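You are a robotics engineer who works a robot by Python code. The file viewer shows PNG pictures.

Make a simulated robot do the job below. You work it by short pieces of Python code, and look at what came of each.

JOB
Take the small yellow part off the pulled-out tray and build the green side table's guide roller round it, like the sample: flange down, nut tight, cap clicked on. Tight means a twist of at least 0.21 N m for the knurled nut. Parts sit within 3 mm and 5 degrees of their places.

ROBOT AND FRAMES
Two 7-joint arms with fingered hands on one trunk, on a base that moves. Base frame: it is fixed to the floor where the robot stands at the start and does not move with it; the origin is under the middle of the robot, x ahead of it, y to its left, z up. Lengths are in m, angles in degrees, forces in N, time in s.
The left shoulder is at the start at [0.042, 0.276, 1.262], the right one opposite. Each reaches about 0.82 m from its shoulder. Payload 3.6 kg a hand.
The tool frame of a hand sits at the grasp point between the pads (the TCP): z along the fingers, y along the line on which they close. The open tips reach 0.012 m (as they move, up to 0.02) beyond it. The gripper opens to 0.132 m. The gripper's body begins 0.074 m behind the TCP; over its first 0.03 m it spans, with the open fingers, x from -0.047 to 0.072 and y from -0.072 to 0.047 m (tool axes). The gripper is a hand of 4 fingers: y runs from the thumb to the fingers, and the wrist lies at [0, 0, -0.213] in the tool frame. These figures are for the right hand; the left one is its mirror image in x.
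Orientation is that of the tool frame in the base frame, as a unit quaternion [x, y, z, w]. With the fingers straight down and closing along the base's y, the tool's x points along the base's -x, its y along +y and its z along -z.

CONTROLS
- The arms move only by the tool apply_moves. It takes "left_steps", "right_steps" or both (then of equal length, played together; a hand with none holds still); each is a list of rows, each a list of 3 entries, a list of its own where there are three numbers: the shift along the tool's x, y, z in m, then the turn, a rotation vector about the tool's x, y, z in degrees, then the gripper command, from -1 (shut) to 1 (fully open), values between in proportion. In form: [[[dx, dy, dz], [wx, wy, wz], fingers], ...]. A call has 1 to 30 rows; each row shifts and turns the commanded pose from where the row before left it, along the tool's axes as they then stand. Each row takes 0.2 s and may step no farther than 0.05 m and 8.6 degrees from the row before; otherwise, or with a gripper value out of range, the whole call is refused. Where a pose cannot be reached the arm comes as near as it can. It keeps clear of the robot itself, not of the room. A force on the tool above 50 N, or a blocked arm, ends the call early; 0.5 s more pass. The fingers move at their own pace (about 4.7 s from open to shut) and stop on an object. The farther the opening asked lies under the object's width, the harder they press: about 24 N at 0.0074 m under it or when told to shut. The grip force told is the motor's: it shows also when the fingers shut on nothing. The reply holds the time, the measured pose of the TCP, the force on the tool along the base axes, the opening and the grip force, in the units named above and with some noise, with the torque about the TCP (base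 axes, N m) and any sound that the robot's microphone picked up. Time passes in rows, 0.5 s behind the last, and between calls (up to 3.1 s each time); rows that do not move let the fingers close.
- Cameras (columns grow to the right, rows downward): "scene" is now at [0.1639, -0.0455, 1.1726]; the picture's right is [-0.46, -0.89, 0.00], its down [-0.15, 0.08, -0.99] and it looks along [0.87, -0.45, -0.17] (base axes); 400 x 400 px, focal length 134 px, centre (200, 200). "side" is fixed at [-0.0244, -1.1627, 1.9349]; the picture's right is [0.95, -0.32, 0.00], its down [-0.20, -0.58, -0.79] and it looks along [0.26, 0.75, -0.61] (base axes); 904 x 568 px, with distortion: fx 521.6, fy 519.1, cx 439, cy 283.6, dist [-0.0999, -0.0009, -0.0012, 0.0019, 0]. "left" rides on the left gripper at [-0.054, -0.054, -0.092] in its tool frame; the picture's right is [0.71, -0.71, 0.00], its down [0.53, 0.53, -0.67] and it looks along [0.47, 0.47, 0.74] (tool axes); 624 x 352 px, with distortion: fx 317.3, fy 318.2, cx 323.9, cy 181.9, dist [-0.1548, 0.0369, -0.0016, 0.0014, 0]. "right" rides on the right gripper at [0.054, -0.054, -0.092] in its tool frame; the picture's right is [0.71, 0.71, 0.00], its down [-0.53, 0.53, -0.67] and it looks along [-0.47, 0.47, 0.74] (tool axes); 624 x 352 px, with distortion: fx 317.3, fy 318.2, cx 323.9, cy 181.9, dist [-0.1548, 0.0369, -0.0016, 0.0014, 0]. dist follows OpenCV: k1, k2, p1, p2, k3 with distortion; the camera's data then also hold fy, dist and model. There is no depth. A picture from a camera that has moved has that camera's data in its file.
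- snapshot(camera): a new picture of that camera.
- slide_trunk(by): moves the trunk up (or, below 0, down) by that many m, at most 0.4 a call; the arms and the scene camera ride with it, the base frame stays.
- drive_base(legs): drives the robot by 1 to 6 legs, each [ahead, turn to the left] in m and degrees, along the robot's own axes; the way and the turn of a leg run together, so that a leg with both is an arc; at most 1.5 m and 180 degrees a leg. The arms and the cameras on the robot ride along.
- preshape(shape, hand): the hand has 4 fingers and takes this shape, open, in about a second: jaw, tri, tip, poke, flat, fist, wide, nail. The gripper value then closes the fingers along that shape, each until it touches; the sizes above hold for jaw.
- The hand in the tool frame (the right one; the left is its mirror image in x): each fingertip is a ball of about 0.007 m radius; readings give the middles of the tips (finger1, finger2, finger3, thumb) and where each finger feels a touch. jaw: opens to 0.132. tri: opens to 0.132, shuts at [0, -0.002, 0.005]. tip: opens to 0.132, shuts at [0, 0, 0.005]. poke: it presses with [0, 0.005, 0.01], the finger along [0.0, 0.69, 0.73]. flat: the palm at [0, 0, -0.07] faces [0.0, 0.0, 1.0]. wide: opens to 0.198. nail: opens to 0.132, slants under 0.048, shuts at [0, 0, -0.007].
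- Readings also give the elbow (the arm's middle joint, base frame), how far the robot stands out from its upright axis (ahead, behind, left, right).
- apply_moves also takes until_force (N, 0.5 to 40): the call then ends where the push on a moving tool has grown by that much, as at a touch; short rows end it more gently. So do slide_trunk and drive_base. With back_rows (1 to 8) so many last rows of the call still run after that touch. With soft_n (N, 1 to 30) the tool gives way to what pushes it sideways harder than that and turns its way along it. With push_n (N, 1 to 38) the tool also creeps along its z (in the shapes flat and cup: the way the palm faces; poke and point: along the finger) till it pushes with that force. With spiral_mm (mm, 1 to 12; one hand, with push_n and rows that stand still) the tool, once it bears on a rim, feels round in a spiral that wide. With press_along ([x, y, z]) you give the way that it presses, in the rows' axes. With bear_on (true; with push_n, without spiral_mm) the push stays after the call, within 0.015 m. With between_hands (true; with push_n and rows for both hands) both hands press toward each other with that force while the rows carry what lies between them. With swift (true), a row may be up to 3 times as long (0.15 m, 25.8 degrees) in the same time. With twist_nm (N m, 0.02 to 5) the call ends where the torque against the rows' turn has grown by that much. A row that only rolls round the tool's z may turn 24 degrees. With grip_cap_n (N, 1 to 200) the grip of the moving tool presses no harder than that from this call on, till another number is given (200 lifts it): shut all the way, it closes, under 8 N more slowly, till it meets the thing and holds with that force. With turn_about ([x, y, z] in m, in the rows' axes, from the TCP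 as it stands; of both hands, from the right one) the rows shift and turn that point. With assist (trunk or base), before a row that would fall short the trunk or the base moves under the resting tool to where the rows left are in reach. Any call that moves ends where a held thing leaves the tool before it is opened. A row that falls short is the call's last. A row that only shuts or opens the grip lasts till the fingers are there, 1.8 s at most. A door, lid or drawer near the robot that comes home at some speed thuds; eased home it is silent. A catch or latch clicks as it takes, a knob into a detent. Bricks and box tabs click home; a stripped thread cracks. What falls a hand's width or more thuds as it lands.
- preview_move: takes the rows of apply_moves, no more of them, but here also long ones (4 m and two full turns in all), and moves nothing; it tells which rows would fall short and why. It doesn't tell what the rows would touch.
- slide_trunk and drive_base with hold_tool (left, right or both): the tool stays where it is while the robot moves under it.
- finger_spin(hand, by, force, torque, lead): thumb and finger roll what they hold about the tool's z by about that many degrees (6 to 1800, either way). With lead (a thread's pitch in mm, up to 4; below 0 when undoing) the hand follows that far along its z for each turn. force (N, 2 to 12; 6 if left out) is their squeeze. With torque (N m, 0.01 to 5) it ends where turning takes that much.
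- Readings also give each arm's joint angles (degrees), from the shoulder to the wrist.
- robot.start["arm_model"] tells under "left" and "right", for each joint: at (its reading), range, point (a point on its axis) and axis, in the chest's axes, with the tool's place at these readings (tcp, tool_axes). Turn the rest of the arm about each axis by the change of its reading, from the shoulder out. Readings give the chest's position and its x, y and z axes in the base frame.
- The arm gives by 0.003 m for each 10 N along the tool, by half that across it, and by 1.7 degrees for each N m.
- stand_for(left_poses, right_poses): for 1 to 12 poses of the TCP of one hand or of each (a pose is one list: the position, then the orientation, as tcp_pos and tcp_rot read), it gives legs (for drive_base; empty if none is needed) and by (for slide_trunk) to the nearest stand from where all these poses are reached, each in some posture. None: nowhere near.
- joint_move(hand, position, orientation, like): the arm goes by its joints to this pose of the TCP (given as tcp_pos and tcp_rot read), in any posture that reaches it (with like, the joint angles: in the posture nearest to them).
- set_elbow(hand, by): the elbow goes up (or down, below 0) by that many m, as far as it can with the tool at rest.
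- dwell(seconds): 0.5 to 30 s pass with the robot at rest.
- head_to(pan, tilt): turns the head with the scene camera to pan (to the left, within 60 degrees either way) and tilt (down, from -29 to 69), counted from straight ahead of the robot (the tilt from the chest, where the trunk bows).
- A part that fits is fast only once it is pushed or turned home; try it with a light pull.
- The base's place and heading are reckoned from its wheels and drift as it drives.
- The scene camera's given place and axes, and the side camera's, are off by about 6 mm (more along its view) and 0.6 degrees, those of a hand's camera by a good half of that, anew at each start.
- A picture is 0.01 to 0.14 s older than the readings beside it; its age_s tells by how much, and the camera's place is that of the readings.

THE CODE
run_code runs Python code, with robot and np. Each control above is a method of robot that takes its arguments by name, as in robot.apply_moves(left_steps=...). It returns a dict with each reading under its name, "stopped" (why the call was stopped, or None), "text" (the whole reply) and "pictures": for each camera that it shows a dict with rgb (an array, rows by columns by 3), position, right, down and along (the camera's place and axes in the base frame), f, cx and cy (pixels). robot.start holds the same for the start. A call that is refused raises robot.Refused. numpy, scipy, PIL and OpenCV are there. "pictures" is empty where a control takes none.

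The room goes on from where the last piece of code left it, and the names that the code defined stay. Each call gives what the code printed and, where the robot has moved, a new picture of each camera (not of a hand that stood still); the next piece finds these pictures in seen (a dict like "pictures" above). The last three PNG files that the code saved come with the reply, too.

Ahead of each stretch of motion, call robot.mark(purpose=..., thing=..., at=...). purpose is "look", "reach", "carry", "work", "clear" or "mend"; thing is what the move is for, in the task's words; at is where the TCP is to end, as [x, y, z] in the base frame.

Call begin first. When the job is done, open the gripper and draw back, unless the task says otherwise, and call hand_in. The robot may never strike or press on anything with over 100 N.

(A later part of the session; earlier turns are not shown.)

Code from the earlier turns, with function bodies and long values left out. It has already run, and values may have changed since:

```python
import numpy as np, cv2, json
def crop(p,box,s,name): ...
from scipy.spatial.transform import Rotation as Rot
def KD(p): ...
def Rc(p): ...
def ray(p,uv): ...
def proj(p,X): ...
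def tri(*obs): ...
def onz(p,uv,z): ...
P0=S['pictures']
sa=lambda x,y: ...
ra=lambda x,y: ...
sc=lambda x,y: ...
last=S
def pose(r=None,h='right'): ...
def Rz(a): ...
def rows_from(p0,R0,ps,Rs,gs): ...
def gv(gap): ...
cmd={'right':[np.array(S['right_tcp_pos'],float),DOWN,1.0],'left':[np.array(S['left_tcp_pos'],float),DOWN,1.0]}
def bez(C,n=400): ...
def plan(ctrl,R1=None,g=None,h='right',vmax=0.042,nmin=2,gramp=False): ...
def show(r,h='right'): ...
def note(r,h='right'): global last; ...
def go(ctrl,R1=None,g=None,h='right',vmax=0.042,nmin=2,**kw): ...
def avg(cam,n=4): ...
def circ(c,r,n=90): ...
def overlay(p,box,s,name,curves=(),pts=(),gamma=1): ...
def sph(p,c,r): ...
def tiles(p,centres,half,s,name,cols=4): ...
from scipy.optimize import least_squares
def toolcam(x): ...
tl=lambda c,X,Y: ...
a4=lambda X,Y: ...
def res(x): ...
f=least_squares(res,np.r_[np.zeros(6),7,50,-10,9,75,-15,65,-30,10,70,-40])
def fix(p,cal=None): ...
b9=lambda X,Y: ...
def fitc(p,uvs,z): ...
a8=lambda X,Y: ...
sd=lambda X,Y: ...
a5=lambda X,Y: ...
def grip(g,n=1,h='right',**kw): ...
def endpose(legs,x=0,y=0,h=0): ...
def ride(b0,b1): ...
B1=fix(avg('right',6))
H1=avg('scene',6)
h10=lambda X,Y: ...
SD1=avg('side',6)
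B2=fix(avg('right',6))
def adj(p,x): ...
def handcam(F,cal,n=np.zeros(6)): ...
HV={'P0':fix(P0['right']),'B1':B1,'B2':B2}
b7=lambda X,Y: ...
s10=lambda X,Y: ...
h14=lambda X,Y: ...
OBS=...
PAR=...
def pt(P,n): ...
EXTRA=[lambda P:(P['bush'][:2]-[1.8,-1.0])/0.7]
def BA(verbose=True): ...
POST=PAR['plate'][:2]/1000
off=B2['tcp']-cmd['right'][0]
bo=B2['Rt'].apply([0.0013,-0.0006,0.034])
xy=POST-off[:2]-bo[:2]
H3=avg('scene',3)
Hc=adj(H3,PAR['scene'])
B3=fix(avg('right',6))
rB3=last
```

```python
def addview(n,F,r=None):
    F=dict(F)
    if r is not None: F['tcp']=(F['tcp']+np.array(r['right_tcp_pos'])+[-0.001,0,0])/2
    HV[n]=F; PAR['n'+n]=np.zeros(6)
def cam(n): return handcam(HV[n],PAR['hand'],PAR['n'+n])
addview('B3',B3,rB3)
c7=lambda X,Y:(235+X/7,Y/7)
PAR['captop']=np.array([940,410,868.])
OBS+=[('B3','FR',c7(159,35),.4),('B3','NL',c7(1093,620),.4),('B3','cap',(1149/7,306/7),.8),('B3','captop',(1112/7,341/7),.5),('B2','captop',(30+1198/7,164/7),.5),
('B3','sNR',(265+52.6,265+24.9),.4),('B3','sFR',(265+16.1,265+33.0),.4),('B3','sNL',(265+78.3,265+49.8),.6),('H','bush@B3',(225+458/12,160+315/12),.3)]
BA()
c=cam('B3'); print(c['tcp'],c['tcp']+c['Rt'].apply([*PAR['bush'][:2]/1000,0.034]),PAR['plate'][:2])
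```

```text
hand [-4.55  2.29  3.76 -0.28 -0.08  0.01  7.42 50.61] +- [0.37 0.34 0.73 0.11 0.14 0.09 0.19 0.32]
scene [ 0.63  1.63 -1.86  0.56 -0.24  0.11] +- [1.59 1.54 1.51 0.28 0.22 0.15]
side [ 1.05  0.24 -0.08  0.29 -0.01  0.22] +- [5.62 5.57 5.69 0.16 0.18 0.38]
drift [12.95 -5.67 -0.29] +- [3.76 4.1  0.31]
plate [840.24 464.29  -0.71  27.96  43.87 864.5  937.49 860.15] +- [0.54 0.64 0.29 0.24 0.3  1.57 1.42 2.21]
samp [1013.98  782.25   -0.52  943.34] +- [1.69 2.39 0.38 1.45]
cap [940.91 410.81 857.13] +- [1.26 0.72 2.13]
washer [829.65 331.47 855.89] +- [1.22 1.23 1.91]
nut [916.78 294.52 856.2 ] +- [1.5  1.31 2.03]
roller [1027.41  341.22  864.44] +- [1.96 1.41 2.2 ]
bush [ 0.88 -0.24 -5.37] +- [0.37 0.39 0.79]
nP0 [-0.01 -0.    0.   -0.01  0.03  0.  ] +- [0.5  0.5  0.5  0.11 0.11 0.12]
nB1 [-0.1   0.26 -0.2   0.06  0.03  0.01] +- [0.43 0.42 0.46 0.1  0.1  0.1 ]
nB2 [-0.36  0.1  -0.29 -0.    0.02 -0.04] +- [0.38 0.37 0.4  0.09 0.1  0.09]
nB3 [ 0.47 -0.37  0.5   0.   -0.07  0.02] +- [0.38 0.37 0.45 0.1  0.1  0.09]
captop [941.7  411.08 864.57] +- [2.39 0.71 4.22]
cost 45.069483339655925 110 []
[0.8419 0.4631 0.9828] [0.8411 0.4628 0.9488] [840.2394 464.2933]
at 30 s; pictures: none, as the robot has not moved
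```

```python
CAL=PAR['hand'][:6].copy(); POST=PAR['plate'][:2]/1000
def line(pts,step=0.005,g=None,h='right',R1=None,tail=0,**kw):
    p0,R0,g0=cmd[h]; g=g0 if g is None else g; ps=[];a=p0
    for b in pts:
        b=np.array(b,float);n=max(1,int(np.ceil(np.linalg.norm(b-a)/step-0.1))); ps+=[a+(b-a)*(i+1)/n for i in range(n)];a=b
    ps+=[a]*tail
    r=robot.apply_moves(**{h+'_steps':rows_from(p0,R0,ps,[R0]*len(ps),[g]*len(ps))},**kw)
    cmd[h]=[a,R0,g]
    if r['stopped'] or 'push_n' in kw or 'soft_n' in kw:
        m=np.array(r[h+'_tcp_pos'],float); cmd[h][0]=np.r_[a[:2],m[2]-0.001]
    return note(r,h)
xy=cmd['right'][0][:2]+[-0.0009,0.0011]
r=line([[*xy,0.976],[*xy,0.888]],until_force=6)
```

```text
stopped: stopped in row 19 (right hand): the force on the tool changed by as much as was asked; the commanded pose now lies on the row's line, as far along as the tool got
t: 33.9
right_tcp_pos: [0.8414, 0.466, 0.8992]
right_tcp_rot: [-0.169, 0.986, 0.002, 0.0]
right_wrist_force: [0.4, -0.9, -3.1]
right_moment: [-0.02, -0.03, -0.01]
right_finger_gap: 0.0297
right_grasp_force: 20.3
right_shape: jaw
right_fingertips: [[0.0228, 0.0009, 0.005], [0.0007, 0.0196, 0.005], [-0.0181, -0.0006, 0.0055], [0.0002, -0.0212, 0.0048]]
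right_touch: [[0.0185, -0.0016, 0.0044], [0.0001, 0.0152, 0.0044], [-0.015, -0.0014, 0.0049], [-0.0006, -0.0182, 0.0052]]
right_joint angles: [73.2, 43.8, -88.3, 111.8, 75.0, -72.8, -22.8]
right_elbow: [0.7977, 0.1934, 1.2054]
right joints allow a turn about the tool's z of: [220.0, -150.0]
trunk travel left (down, up): [-0.516, 0.16]
robot x, y, heading: [0.4622, 0.5936, 1.6]
stands out: [0.542, 0.261, 0.548, 0.479]
chest position: [0.4663, 0.5941, 1.239]
stopped in row 19 (right hand): the force on the tool changed by as much as was asked; the commanded pose now lies on the row's line, as far along as the tool got
at 34 s; pictures: scene, right, side
```

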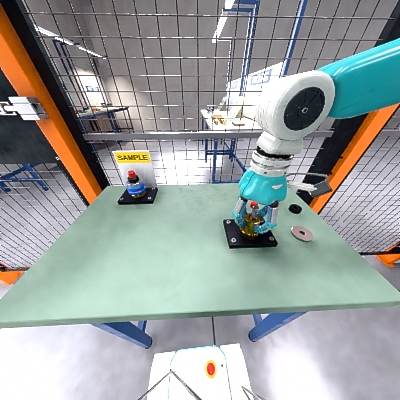

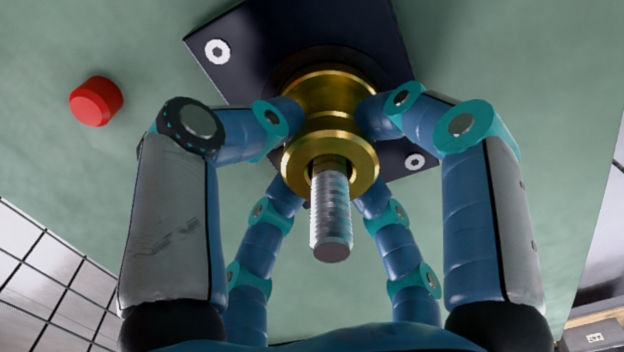

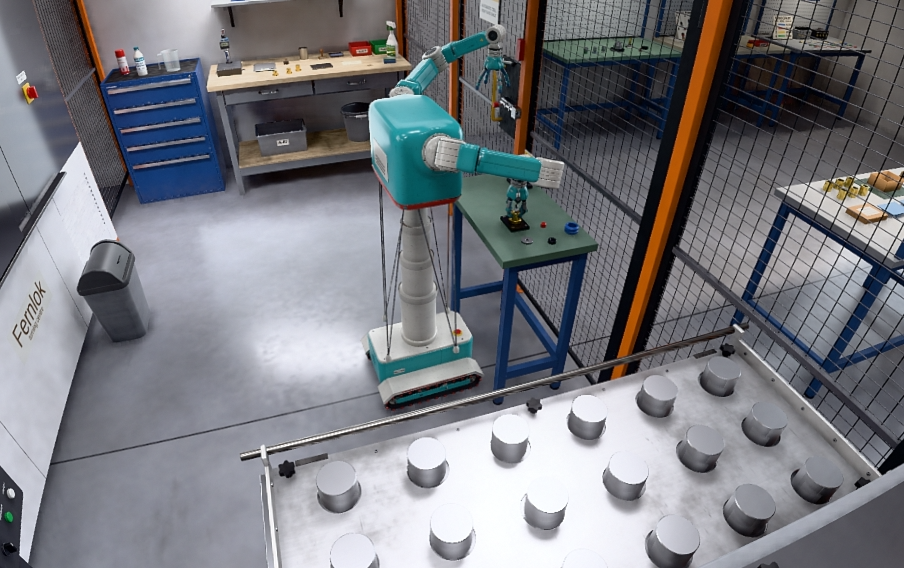

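```python
B4=fix(avg('right',6)); rB4=last; print(B4['tcp'])
overlay(B4,(245,25,415,175),7,'a.png',gamma=0.5)
crop(B4,(275,125,385,275),7,'b.png')
tiles(B4,[(217,51),(414,162),(92,106),(100,100)],30,7,'c.png',cols=3)
```

```text
[0.8402 0.4646 0.8997]
at 34 s; pictures: a.png, b.png, c.png
```

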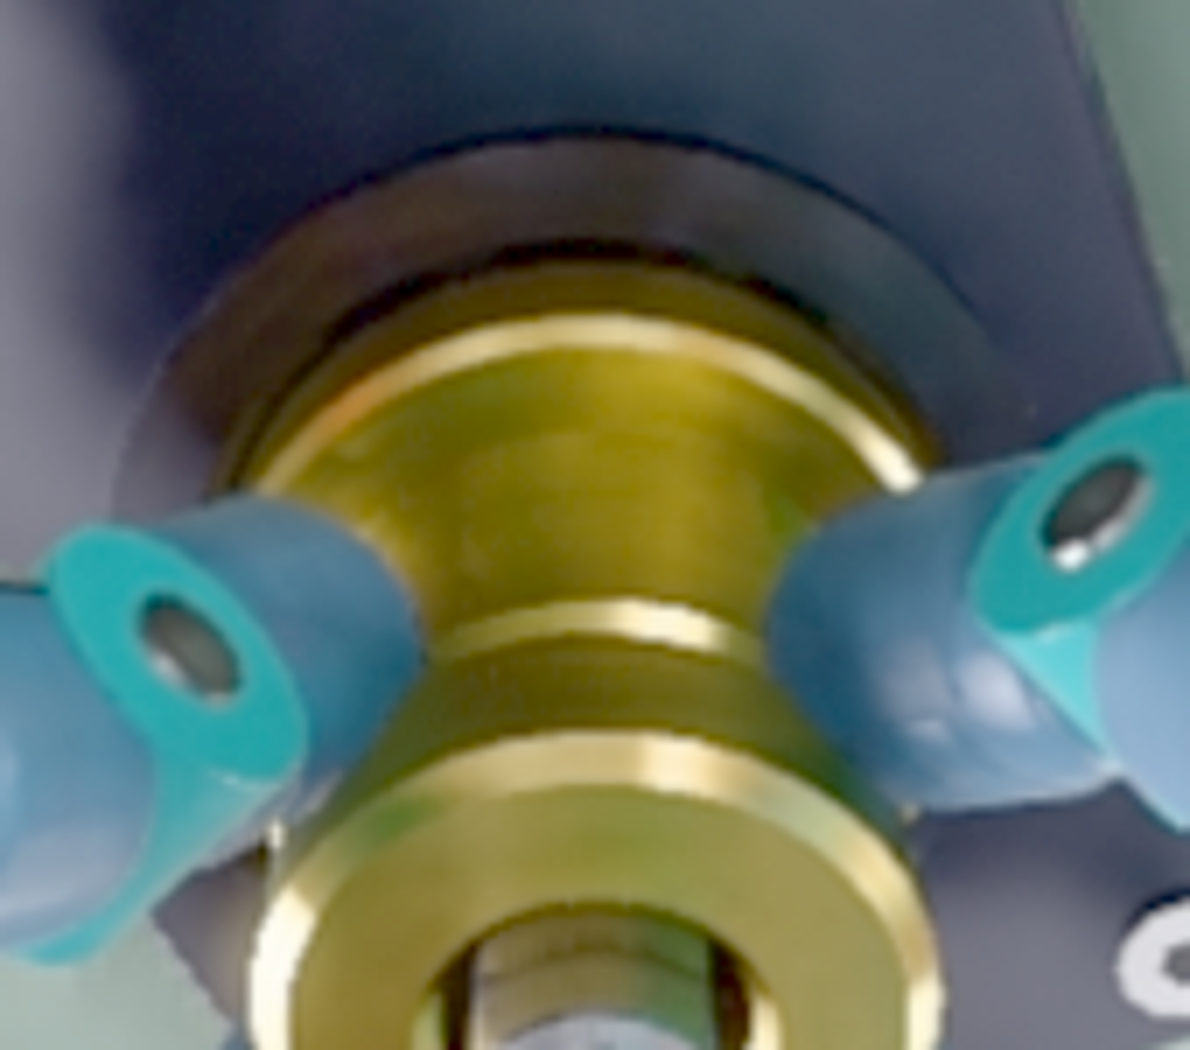

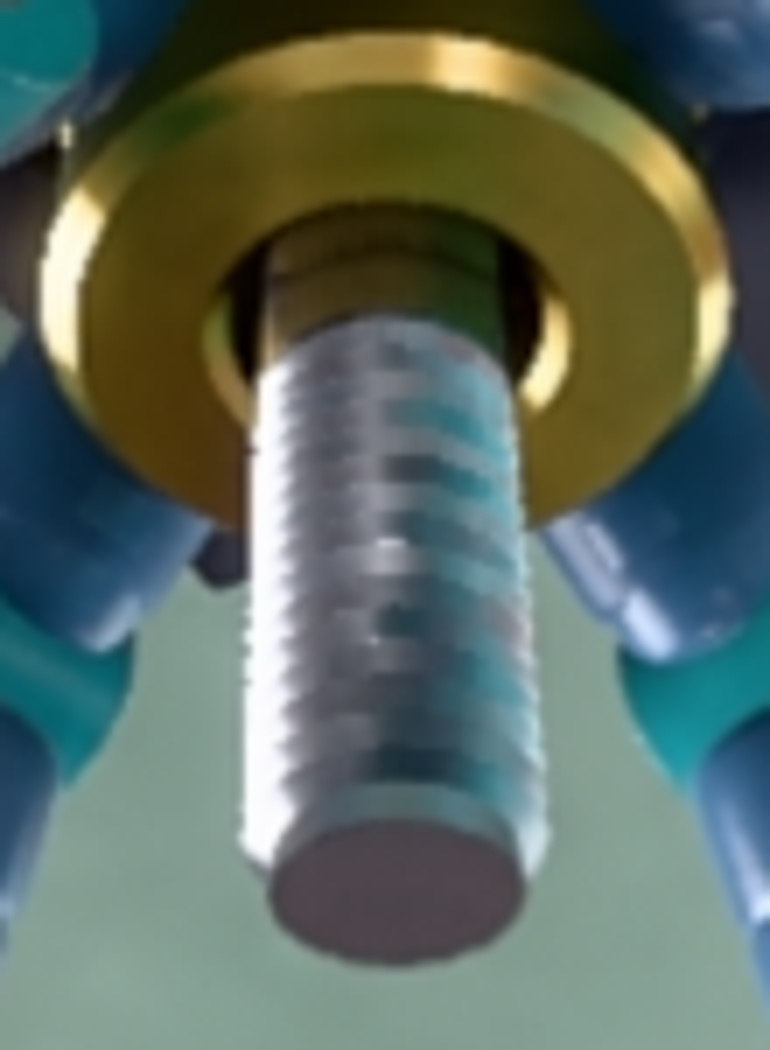

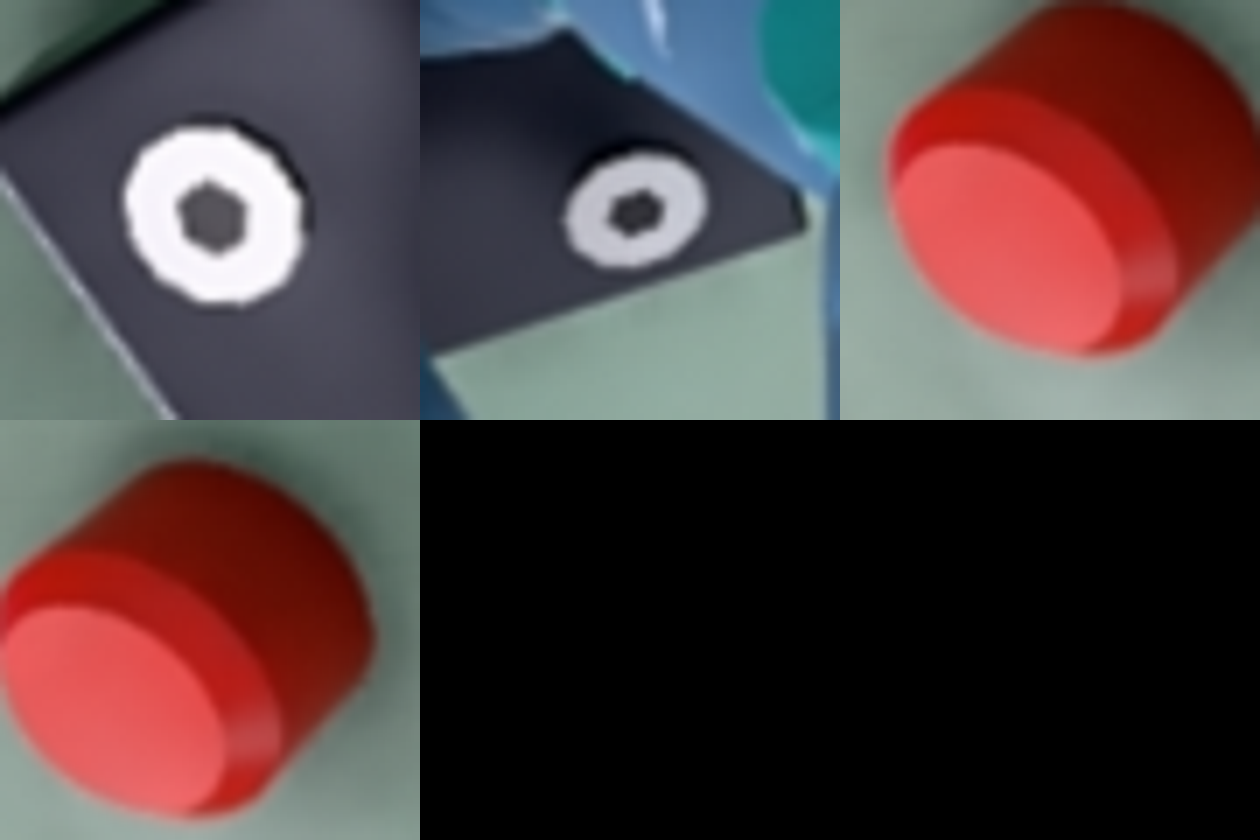

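```python
addview('B4',B4,rB4)
OBS+=[('B4','FR',(187+214/7,21+217/7),.4),('B4','NL',(384+216/7,132+211/7),.4),('B4','captop',(62+166/7,76+247/7),.6),('B4','top',(275+398/7,125+893/7),.5)]
BA(); CAL=PAR['hand'][:6].copy(); POST=PAR['plate'][:2]/1000
c=cam('B4'); print(c['tcp'],cmd['right'][0]); CMD_POST=cmd['right'][0][:2]+POST-c['tcp'][:2]; print('cmd for post axis',CMD_POST)
xy=cmd['right'][0][:2].copy(); z0=cmd['right'][0][2]
tg=[1.028,0.341,0.925]
p0,R0,_=cmd['right']
pv=robot.preview_move(right_steps=rows_from(p0,R0,[[*xy,0.97],tg,[1.028,0.341,0.865]],[R0]*3,[0]*3))['text']; print(pv)
if pv.startswith('every row'):
    robot.mark(purpose='clear',thing='small yellow part',at=[*xy,0.965])
    r=line([[*xy,z0-0.001]],g=gv(0.055),tail=1)
    ctrl=[[*xy,0.99],[*xy,1.0],[*xy,1.01],[1.0,0.36,0.98],tg]
    print(bez([cmd['right'][0]]+ctrl,20)[:10])
    robot.mark(purpose='reach',thing='blue roller',at=[1.028,0.341,0.875])
    r=go(ctrl,g=gv(0.082),vmax=0.032)
    C1=fix(avg('right',6)); rC1=last; print(C1['tcp'])
    crop(C1,(250,30,410,190),6,'a.png')
    crop(avg('scene',4),(215,190,285,255),12,'b.png')
```

```text
hand [-4.65  2.23  3.75 -0.27 -0.02  0.03  7.42 50.59] +- [0.34 0.32 0.71 0.11 0.11 0.09 0.19 0.32]
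scene [ 0.73  1.59 -1.72  0.53 -0.24  0.11] +- [1.46 1.45 1.48 0.27 0.21 0.15]
side [ 1.1   0.43 -0.06  0.29 -0.03  0.23] +- [5.62 5.55 5.69 0.16 0.18 0.38]
drift [12.26 -6.02 -0.28] +- [3.52 3.82 0.31]
plate [839.93 464.4   -0.71  27.91  43.8  864.83 937.94 860.48] +- [0.4  0.56 0.27 0.21 0.25 1.1  0.91 1.87]
samp [1013.37  781.9    -0.53  943.56] +- [1.38 1.89 0.38 1.2 ]
cap [940.46 410.98 857.41] +- [1.1  0.67 1.86]
washer [829.37 331.7  856.2 ] +- [1.16 1.17 1.61]
nut [916.42 294.78 856.45] +- [1.43 1.25 1.75]
roller [1026.95  341.44  864.63] +- [1.84 1.37 1.93]
bush [ 0.9  -0.27 -5.42] +- [0.35 0.36 0.75]
nP0 [-0.01 -0.    0.   -0.02  0.03  0.  ] +- [0.5  0.5  0.5  0.11 0.11 0.12]
nB1 [-0.11  0.27 -0.22  0.06  0.03  0.  ] +- [0.43 0.42 0.45 0.09 0.1  0.1 ]
nB2 [-0.46  0.23 -0.26 -0.    0.03 -0.05] +- [0.35 0.33 0.39 0.08 0.1  0.08]
nB3 [ 0.35 -0.27  0.55  0.02 -0.07  0.02] +- [0.34 0.32 0.37 0.09 0.1  0.08]
captop [941.01 411.17 865.28] +- [1.06 0.56 1.5 ]
nB4 [ 0.22 -0.24 -0.06  0.01  0.01  0.01] +- [0.35 0.34 0.44 0.11 0.1  0.1 ]
cost 46.446916547379644 118 []
[0.8405 0.4651 0.8994] [0.8424 0.4647 0.8982]
cmd for post axis [0.8419 0.464 ]
every row is in reach
right fingertips at the last pose, as now bent (base frame): [[1.006, 0.334, 0.86], [1.02, 0.36, 0.86], [1.043, 0.348, 0.86], [1.033, 0.322, 0.86]]
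stopped: None
t: 34.8
right_tcp_pos: [0.8414, 0.4666, 0.8984]
right_tcp_rot: [-0.169, 0.986, 0.003, 0.0]
right_wrist_force: [0.1, 0.8, 0.4]
right_moment: [0.04, 0.02, 0.0]
right_finger_gap: 0.0472
right_grasp_force: 0.1
right_shape: jaw
right_fingertips: [[0.0309, -0.0001, 0.0046], [0.0001, 0.0276, 0.0053], [-0.0278, 0.0003, 0.0061], [0.0001, -0.0321, 0.0052]]
right_joint angles: [73.1, 43.5, -88.3, 111.6, 74.9, -72.7, -22.7]
right_elbow: [0.7955, 0.1936, 1.203]
right joints allow a turn about the tool's z of: [220.0, -150.0]
trunk travel left (down, up): [-0.516, 0.16]
robot x, y, heading: [0.4622, 0.5936, 1.6]
stands out: [0.542, 0.26, 0.548, 0.477]
chest position: [0.4663, 0.5943, 1.2391]
[[0.8424 0.4647 0.8972]
 [0.8424 0.4647 0.9194]
 [0.8425 0.4646 0.9378]
 [0.8429 0.4644 0.9527]
 [0.8437 0.4638 0.9648]
 [0.8455 0.4627 0.9743]
 [0.8484 0.4607 0.9817]
 [0.8529 0.4577 0.9871]
 [0.8592 0.4535 0.9906]
 [0.8677 0.4478 0.9925]]
stopped: None
t: 38.0
right_tcp_pos: [1.0269, 0.3405, 0.9238]
right_tcp_rot: [-0.17, 0.986, 0.002, 0.0]
right_wrist_force: [0.1, 0.1, -0.1]
right_moment: [-0.01, 0.02, 0.02]
right_finger_gap: 0.0812
right_grasp_force: 0.1
right_shape: jaw
right_fingertips: [[0.0473, 0.0005, 0.005], [-0.0008, 0.0469, 0.0056], [-0.0469, 0.0004, 0.005], [0.0009, -0.0477, 0.0048]]
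right_joint angles: [73.7, 45.8, -81.3, 69.3, 89.9, -74.3, -69.8]
right_elbow: [0.7937, 0.1865, 1.2138]
right joints allow a turn about the tool's z of: [240.0, -100.0]
trunk travel left (down, up): [-0.516, 0.16]
robot x, y, heading: [0.4622, 0.5936, 1.6]
stands out: [0.625, 0.253, 0.548, 0.491]
chest position: [0.4651, 0.5936, 1.24]
[1.0282 0.3406 0.9244]
at 38 s; pictures: scene, right, side, a.png, b.png
```

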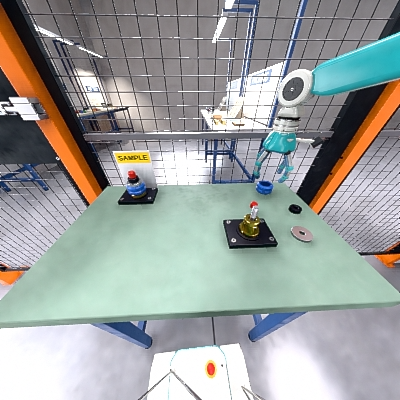

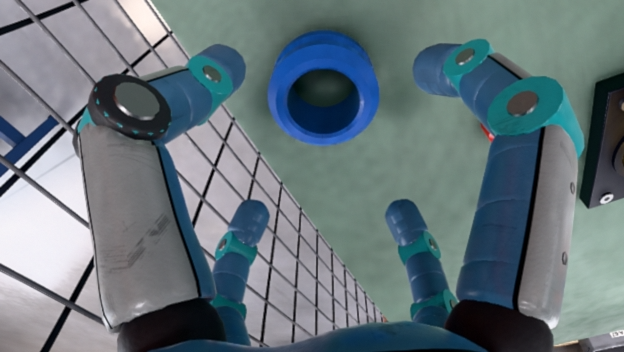

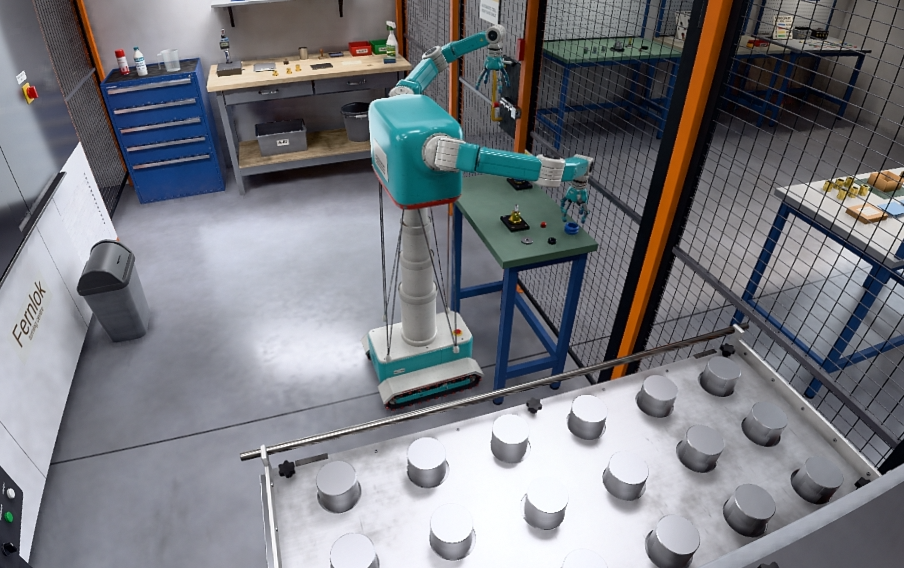

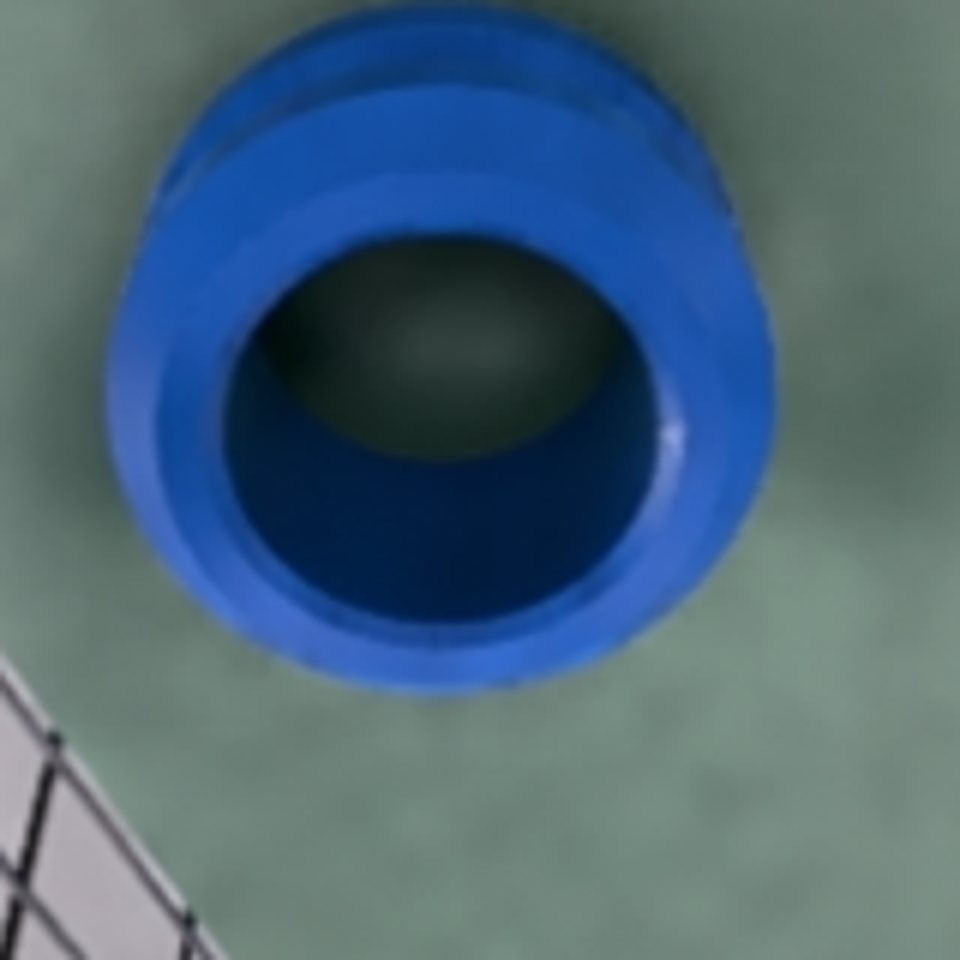

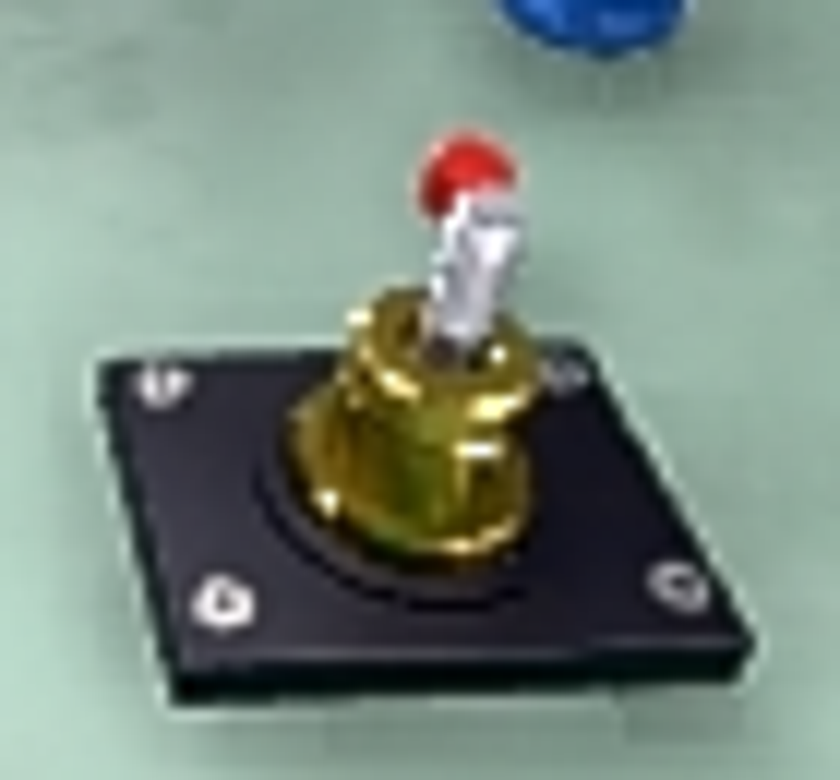

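```python
c6=lambda X,Y:(250+X/6,30+Y/6)
flat=[c6(*q) for q in [(445,172),(157,430),(722,435),(440,694),(250,240),(635,240)]]
bore=[c6(*q) for q in [(224,430),(658,435),(440,625),(290,572),(590,574)]]
bot=[c6(*q) for q in [(262,352),(330,430),(440,462),(550,432),(615,368)]]
big=[c6(*q) for q in [(445,84),(106,390),(777,390),(215,165),(665,160)]]
flatB2=[(30+x/7,y/7) for x,y in [(405,10),(437,100),(405,205),(330,245),(250,235),(170,180),(90,60)]]
flatB3=[(x/7,y/7) for x,y in [(10,68),(100,175),(160,310),(140,400),(50,447)]]
for z in (0.874,0.877,0.88,0.883): print(fitc(C1,flat,z),fitc(cam('B2'),flatB2,z),fitc(cam('B3'),flatB3,z))
for z in (0.876,0.879): print('bore',fitc(C1,bore,z))
for z in (0.847,0.85,0.853): print('bot',fitc(C1,bot,z))
for z in (0.87,0.874): print('big',fitc(C1,big,z))
```

```text
[1.0318 0.344  0.874  0.0469 0.0003] [1.0321 0.3417 0.874  0.0446 0.0004] [1.0334 0.3405 0.874  0.0461 0.0002]
[1.0311 0.3425 0.877  0.0459 0.0003] [1.0297 0.3422 0.877  0.0441 0.0004] [1.0301 0.3414 0.877  0.0454 0.0002]
[1.0304 0.341  0.88   0.0449 0.0003] [1.0273 0.3428 0.88   0.0436 0.0004] [1.0267 0.3423 0.88   0.0447 0.0002]
[1.0297 0.3395 0.883  0.0439 0.0003] [1.0249 0.3434 0.883  0.0431 0.0004] [1.0233 0.3431 0.883  0.044  0.0002]
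bore [1.0308 0.3421 0.876  0.0347 0.0001]
bore [1.0301 0.3407 0.879  0.0339 0.0001]
bot [1.0304 0.3419 0.847  0.0363 0.    ]
bot [1.0299 0.3406 0.85   0.0356 0.    ]
bot [1.0293 0.3394 0.853  0.035  0.    ]
big [1.0311 0.3429 0.87   0.0554 0.    ]
big [1.0302 0.341  0.874  0.0538 0.    ]
at 38 s; pictures: none, as the robot has not moved
```

```python
def reach_grip(ctrl,cap,n=2,vmax=0.018,R1=None,**kw):
    rows,end=plan(ctrl,R1=R1,vmax=vmax); rows+=[[[0,0,0],[0,0,0],-1]]*n
    r=robot.apply_moves(right_steps=rows,grip_cap_n=cap,**kw); cmd['right']=end; cmd['right'][2]=-1; return note(r)
robot.mark(purpose='reach',thing='blue roller',at=[1.0305,0.3425,0.869])
r=reach_grip([[1.0305,0.3425,0.90],[1.0305,0.3425,0.869]],15)
C2=fix(avg('right',4)); print(C2['tcp'])
```

```text
stopped: None
t: 41.4
right_tcp_pos: [1.029, 0.3442, 0.8687]
right_tcp_rot: [-0.168, 0.986, 0.003, -0.001]
right_wrist_force: [0.8, -0.4, -0.5]
right_mean force: [-0.24, -0.03, -0.07]
right_moment: [-0.02, -0.05, -0.01]
right_finger_gap: 0.0474
right_grasp_force: 15.2
right_shape: jaw
right_fingertips: [[0.0315, 0.0005, 0.0048], [0.0003, 0.0313, 0.0056], [-0.0285, -0.0008, 0.0043], [0.0, -0.0294, 0.0041]]
right_touch: [[0.027, 0.0001, 0.0049], [-0.0002, 0.0282, 0.005], [-0.0262, -0.0011, 0.0043], [0.0003, -0.0251, 0.0048]]
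right_joint angles: [69.3, 40.6, -81.9, 62.3, 87.3, -70.0, -72.4]
right_elbow: [0.7943, 0.2011, 1.1812]
right joints allow a turn about the tool's z of: [240.0, -100.0]
trunk travel left (down, up): [-0.516, 0.16]
robot x, y, heading: [0.4622, 0.5936, 1.6]
stands out: [0.62, 0.251, 0.548, 0.473]
chest position: [0.4652, 0.5936, 1.24]
[1.0286 0.3432 0.8706]
at 41 s; pictures: scene, right, side
```

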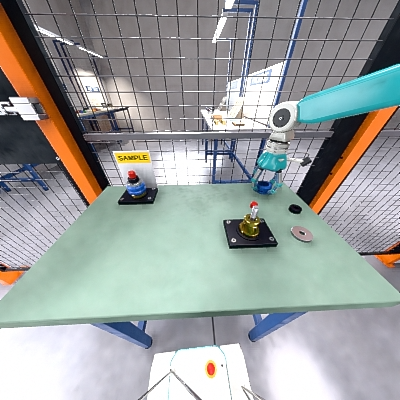

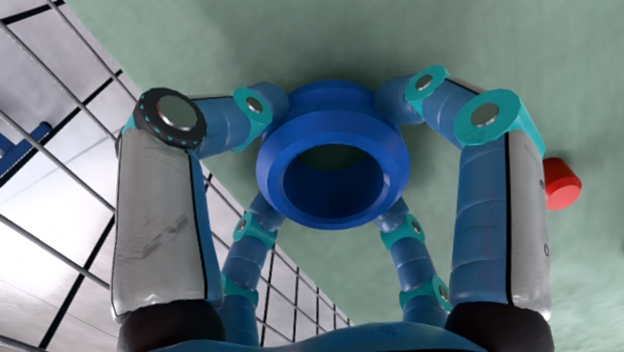

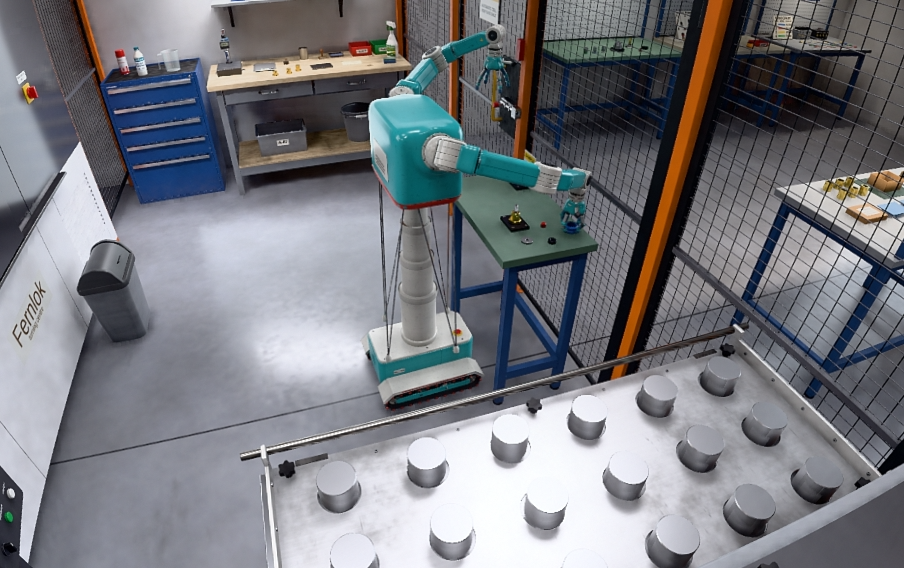

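```python
R0=cmd['right'][1]
xy=CMD_POST-R0.apply([0.0013,0.0009,0])[:2]; print(xy)
ctrl=[[1.0305,0.3425,0.98],[0.93,0.40,1.0],[*xy,1.02],[*xy,1.0],[*xy,0.985],[*xy,0.936]]
print(bez([cmd['right'][0]]+ctrl,16))
robot.mark(purpose='carry',thing='blue roller',at=[*xy,0.892])
r=go(ctrl,vmax=0.03)
C3=fix(avg('right',6)); rC3=last; print(C3['tcp'])
overlay(C3,(245,35,425,240),5.5,'a.png',gamma=0.6)
```

```text
[0.8434 0.4636]
[[1.0305 0.3425 0.869 ]
 [1.0245 0.346  0.9078]
 [1.0089 0.3553 0.9373]
 [0.9873 0.3686 0.9594]
 [0.9627 0.384  0.9757]
 [0.9376 0.4001 0.9873]
 [0.914  0.4156 0.9949]
 [0.8932 0.4294 0.999 ]
 [0.8761 0.4409 1.0001]
 [0.863  0.4498 0.9985]
 [0.8538 0.4562 0.9943]
 [0.8481 0.4602 0.9878]
 [0.845  0.4624 0.9789]
 [0.8437 0.4633 0.9676]
 [0.8434 0.4636 0.9535]
 [0.8434 0.4636 0.936 ]]
stopped: None
t: 44.9
right_tcp_pos: [0.8419, 0.4659, 0.9382]
right_tcp_rot: [-0.168, 0.986, 0.003, -0.001]
right_wrist_force: [-0.5, -0.1, -1.2]
right_moment: [-0.01, -0.01, -0.02]
right_finger_gap: 0.0474
right_grasp_force: 15.2
right_shape: jaw
right_fingertips: [[0.0315, 0.0005, 0.0048], [0.0003, 0.0313, 0.0056], [-0.0285, -0.0008, 0.0043], [0.0, -0.0294, 0.0041]]
right_touch: [[0.0265, 0.0002, 0.0042], [-0.0004, 0.0283, 0.0053], [-0.0255, 0.0004, 0.0042], [-0.0008, -0.0251, 0.0051]]
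right_joint angles: [76.7, 45.9, -85.8, 114.5, 79.6, -75.3, -22.7]
right_elbow: [0.7979, 0.1874, 1.2287]
right joints allow a turn about the tool's z of: [210.0, -150.0]
trunk travel left (down, up): [-0.516, 0.16]
robot x, y, heading: [0.4622, 0.5936, 1.6]
stands out: [0.542, 0.254, 0.548, 0.482]
chest position: [0.4651, 0.5937, 1.2397]
[0.8422 0.4648 0.9377]
at 45 s; pictures: scene, right, side, a.png
```

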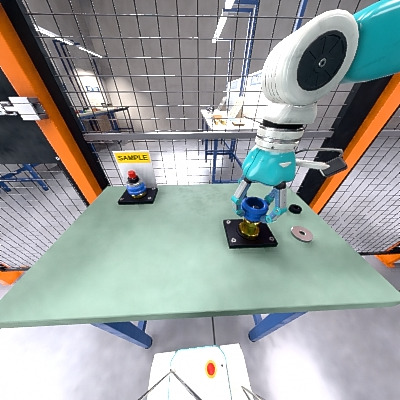

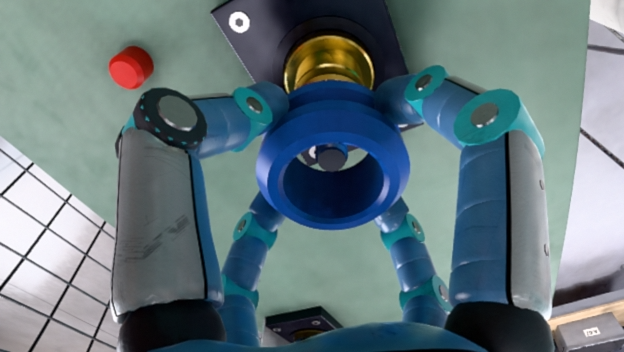

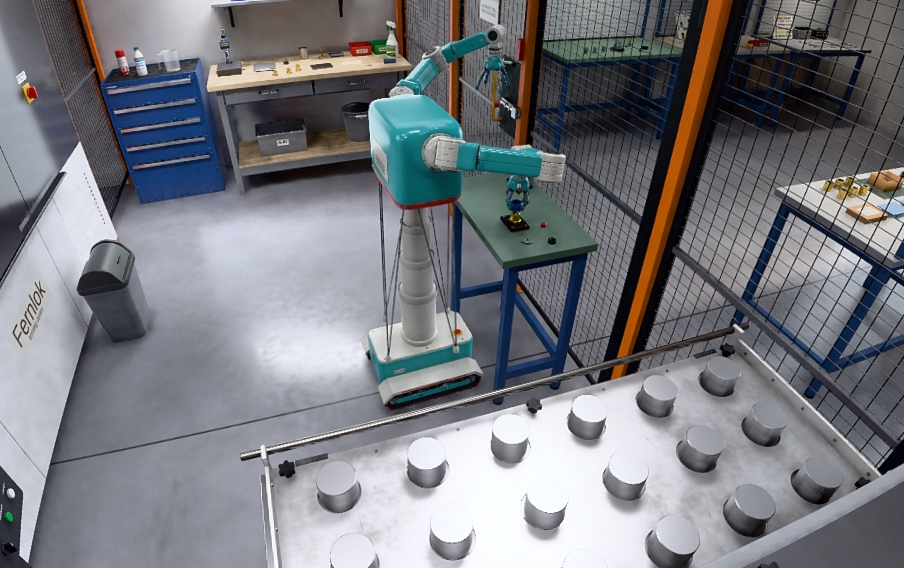

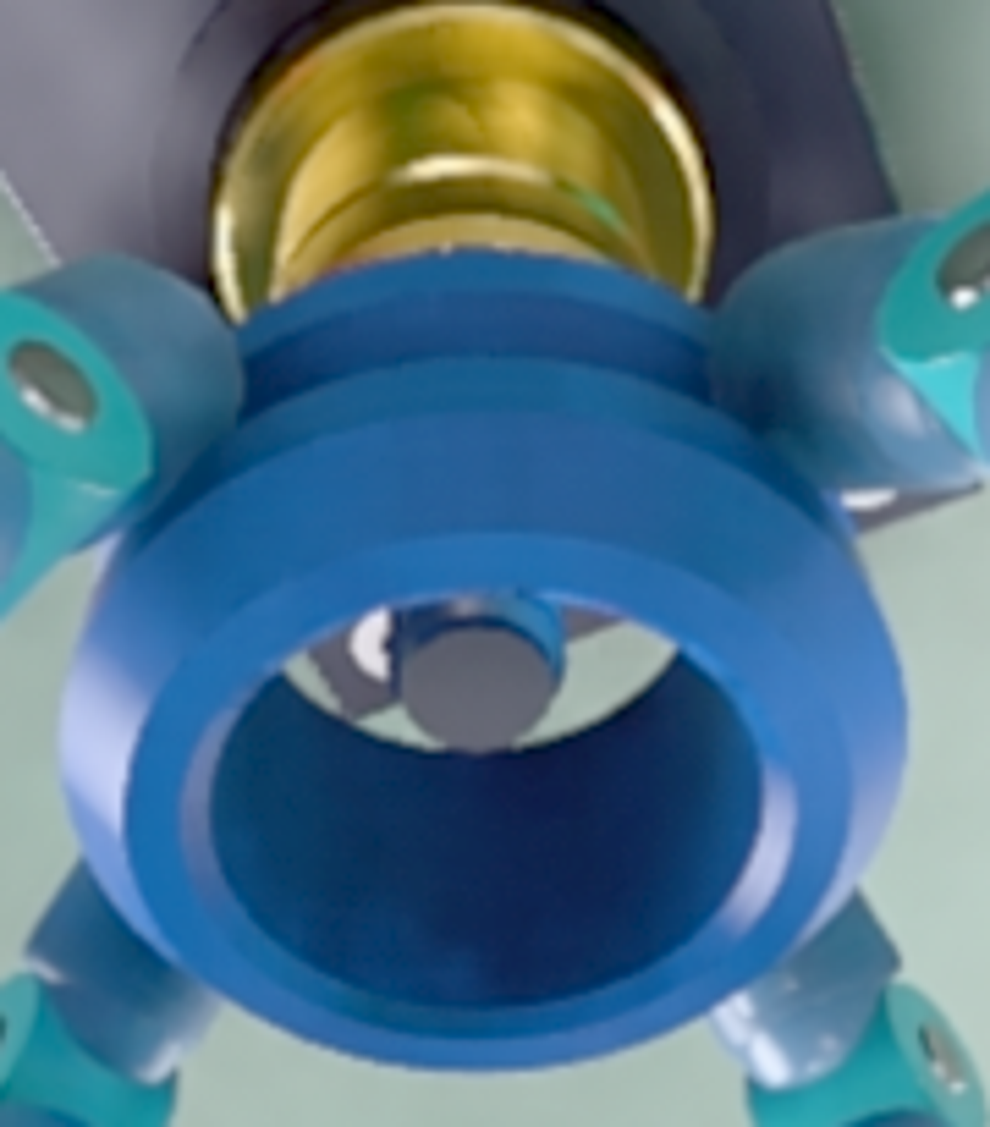

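```python
d5=lambda X,Y:(245+X/5.5,35+Y/5.5)
flat3=[d5(*q) for q in [(485,531),(124,810),(852,810),(485,1072),(230,615),(745,620),(250,1010),(730,1005)]]
for z in (0.942,0.944,0.946): print(fitc(C3,flat3,z))
bot3=[d5(*q) for q in [(285,672),(360,727),(590,727),(675,660)]]
for z in (0.914,0.916,0.918): print('bot',fitc(C3,bot3,z))
print('post',onz(C3,d5(479,690),0.938))
fl=[d5(*q) for q in [(465,3),(213,235),(715,235),(290,70),(640,70),(225,300),(704,295)]]
for z in (0.869,0.871,0.873): print('flange',fitc(C3,fl,z))
print(onz(C3,(239.3,22),0.8648),pt(PAR,'FR'))
```

```text
[0.844  0.4726 0.942  0.0481 0.0003]
[0.8432 0.4709 0.944  0.047  0.0003]
[0.8425 0.4691 0.946  0.0458 0.0003]
bot [0.8431 0.4707 0.914  0.0364 0.    ]
bot [0.8426 0.4695 0.916  0.0358 0.    ]
bot [0.842  0.4682 0.918  0.0351 0.    ]
post [0.8404 0.4637 0.938 ]
flange [0.841  0.4654 0.869  0.0476 0.0001]
flange [0.8407 0.4646 0.871  0.047  0.0001]
flange [0.8403 0.4637 0.873  0.0464 0.0001]
[0.8679 0.4193 0.8648] [0.8673 0.4203 0.8648]
at 45 s; pictures: none, as the robot has not moved
```

```python
xy=cmd['right'][0][:2]+[-0.0005,-0.0014]
r=line([[*xy,0.931],[*xy,0.884]],step=0.004,until_force=5)
C4=fix(avg('right',6)); rC4=last; print(C4['tcp'])
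overlay(C4,(245,35,425,300),4,'a.png',gamma=0.6)
```

```text
stopped: stopped in row 7 (right hand): the force on the tool changed by as much as was asked; the commanded pose now lies on the row's line, as far along as the tool got
t: 46.7
right_tcp_pos: [0.842, 0.4617, 0.9217]
right_tcp_rot: [-0.168, 0.986, 0.002, -0.001]
right_wrist_force: [-0.8, -1.3, -1.2]
right_moment: [-0.05, 0.0, -0.01]
right_finger_gap: 0.0474
right_grasp_force: 15.0
right_shape: jaw
right_fingertips: [[0.0315, 0.0005, 0.0048], [0.0003, 0.0313, 0.0056], [-0.0285, -0.0008, 0.0043], [0.0, -0.0294, 0.0041]]
right_touch: [[0.0265, -0.0001, 0.005], [0.0003, 0.0281, 0.0048], [-0.026, -0.0008, 0.0033], [0.0002, -0.0246, 0.0051]]
right_joint angles: [75.1, 45.5, -86.7, 113.7, 77.6, -74.3, -23.0]
right_elbow: [0.7942, 0.1868, 1.2213]
right joints allow a turn about the tool's z of: [200.0, -150.0]
trunk travel left (down, up): [-0.517, 0.159]
robot x, y, heading: [0.4622, 0.5936, 1.6]
stands out: [0.542, 0.256, 0.548, 0.484]
chest position: [0.4648, 0.5935, 1.2397]
stopped in row 7 (right hand): the force on the tool changed by as much as was asked; the commanded pose now lies on the row's line, as far along as the tool got
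[0.8411 0.4626 0.9228]
at 47 s; pictures: scene, right, side, a.png
```

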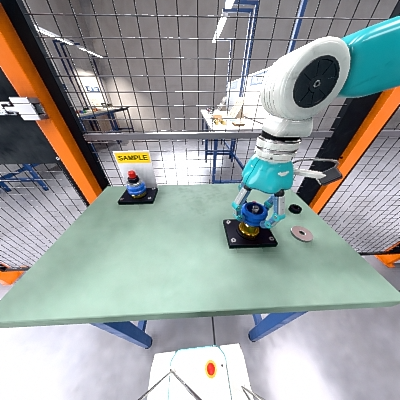

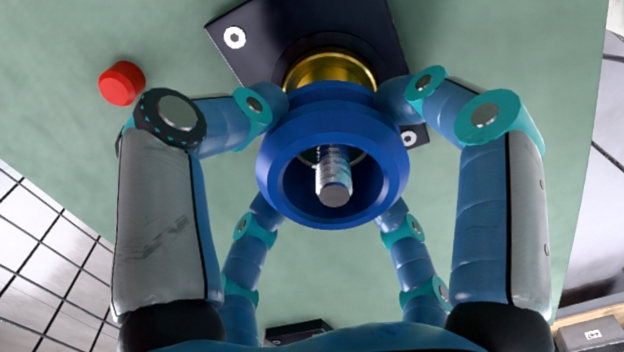

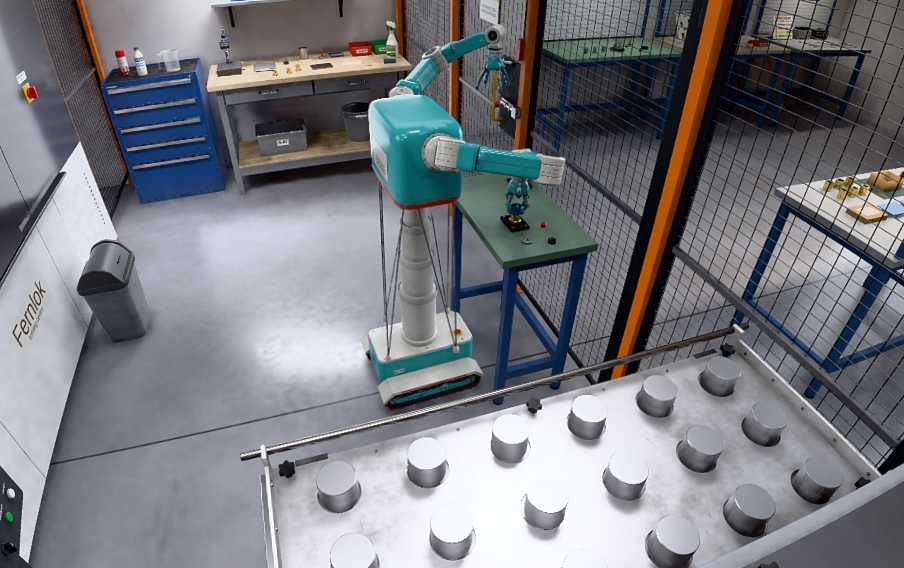

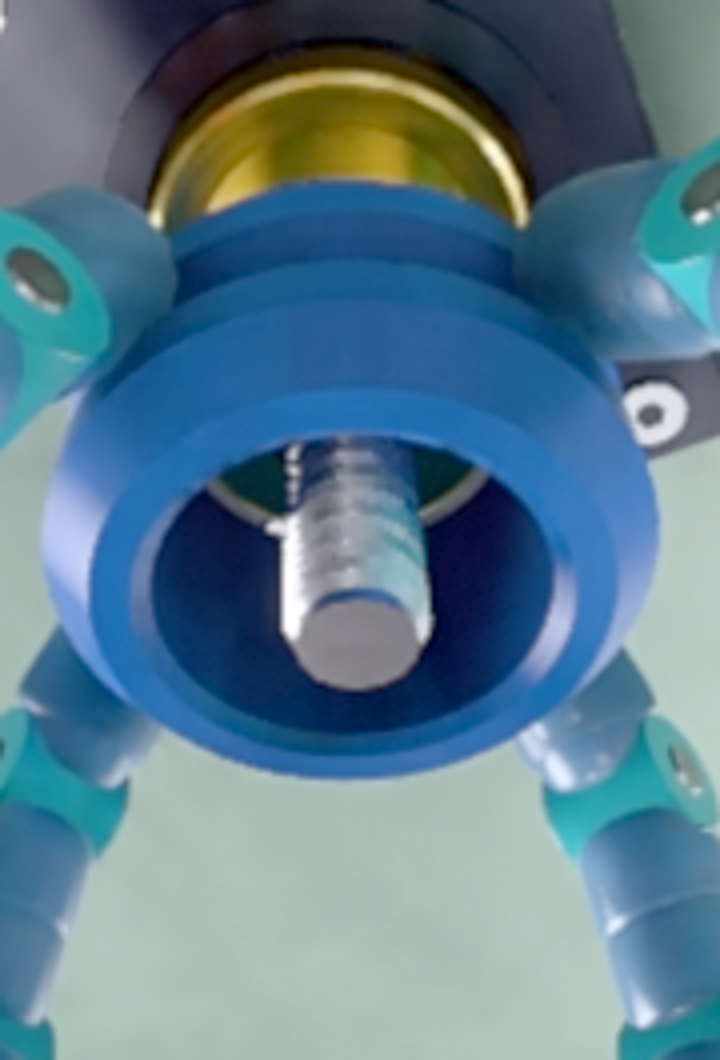

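```python
overlay(C4,(285,130,385,215),12,'a.png',gamma=0.55)
tiles(C4,[(235,38),(408,138)],20,10,'b.png',cols=2)
print('post',onz(C4,(334.5,196),0.938))
for z in (0.931,0.933,0.935): print(fitc(C4,flat3,z))
print(onz(C4,(234.6,37.8),0.8648),pt(PAR,'FR'),onz(C4,(407.8,138.4),0.8648),pt(PAR,'NL'))
```

```text
post [0.8401 0.4642 0.938 ]
[0.8415 0.467  0.931  0.0459 0.0003]
[0.8407 0.4653 0.933  0.0447 0.0002]
[0.84   0.4635 0.935  0.0436 0.0002]
[0.8677 0.42   0.8648] [0.8673 0.4203 0.8648] [0.8126 0.5081 0.8648] [0.8126 0.5085 0.8648]
at 47 s; pictures: a.png, b.png
```

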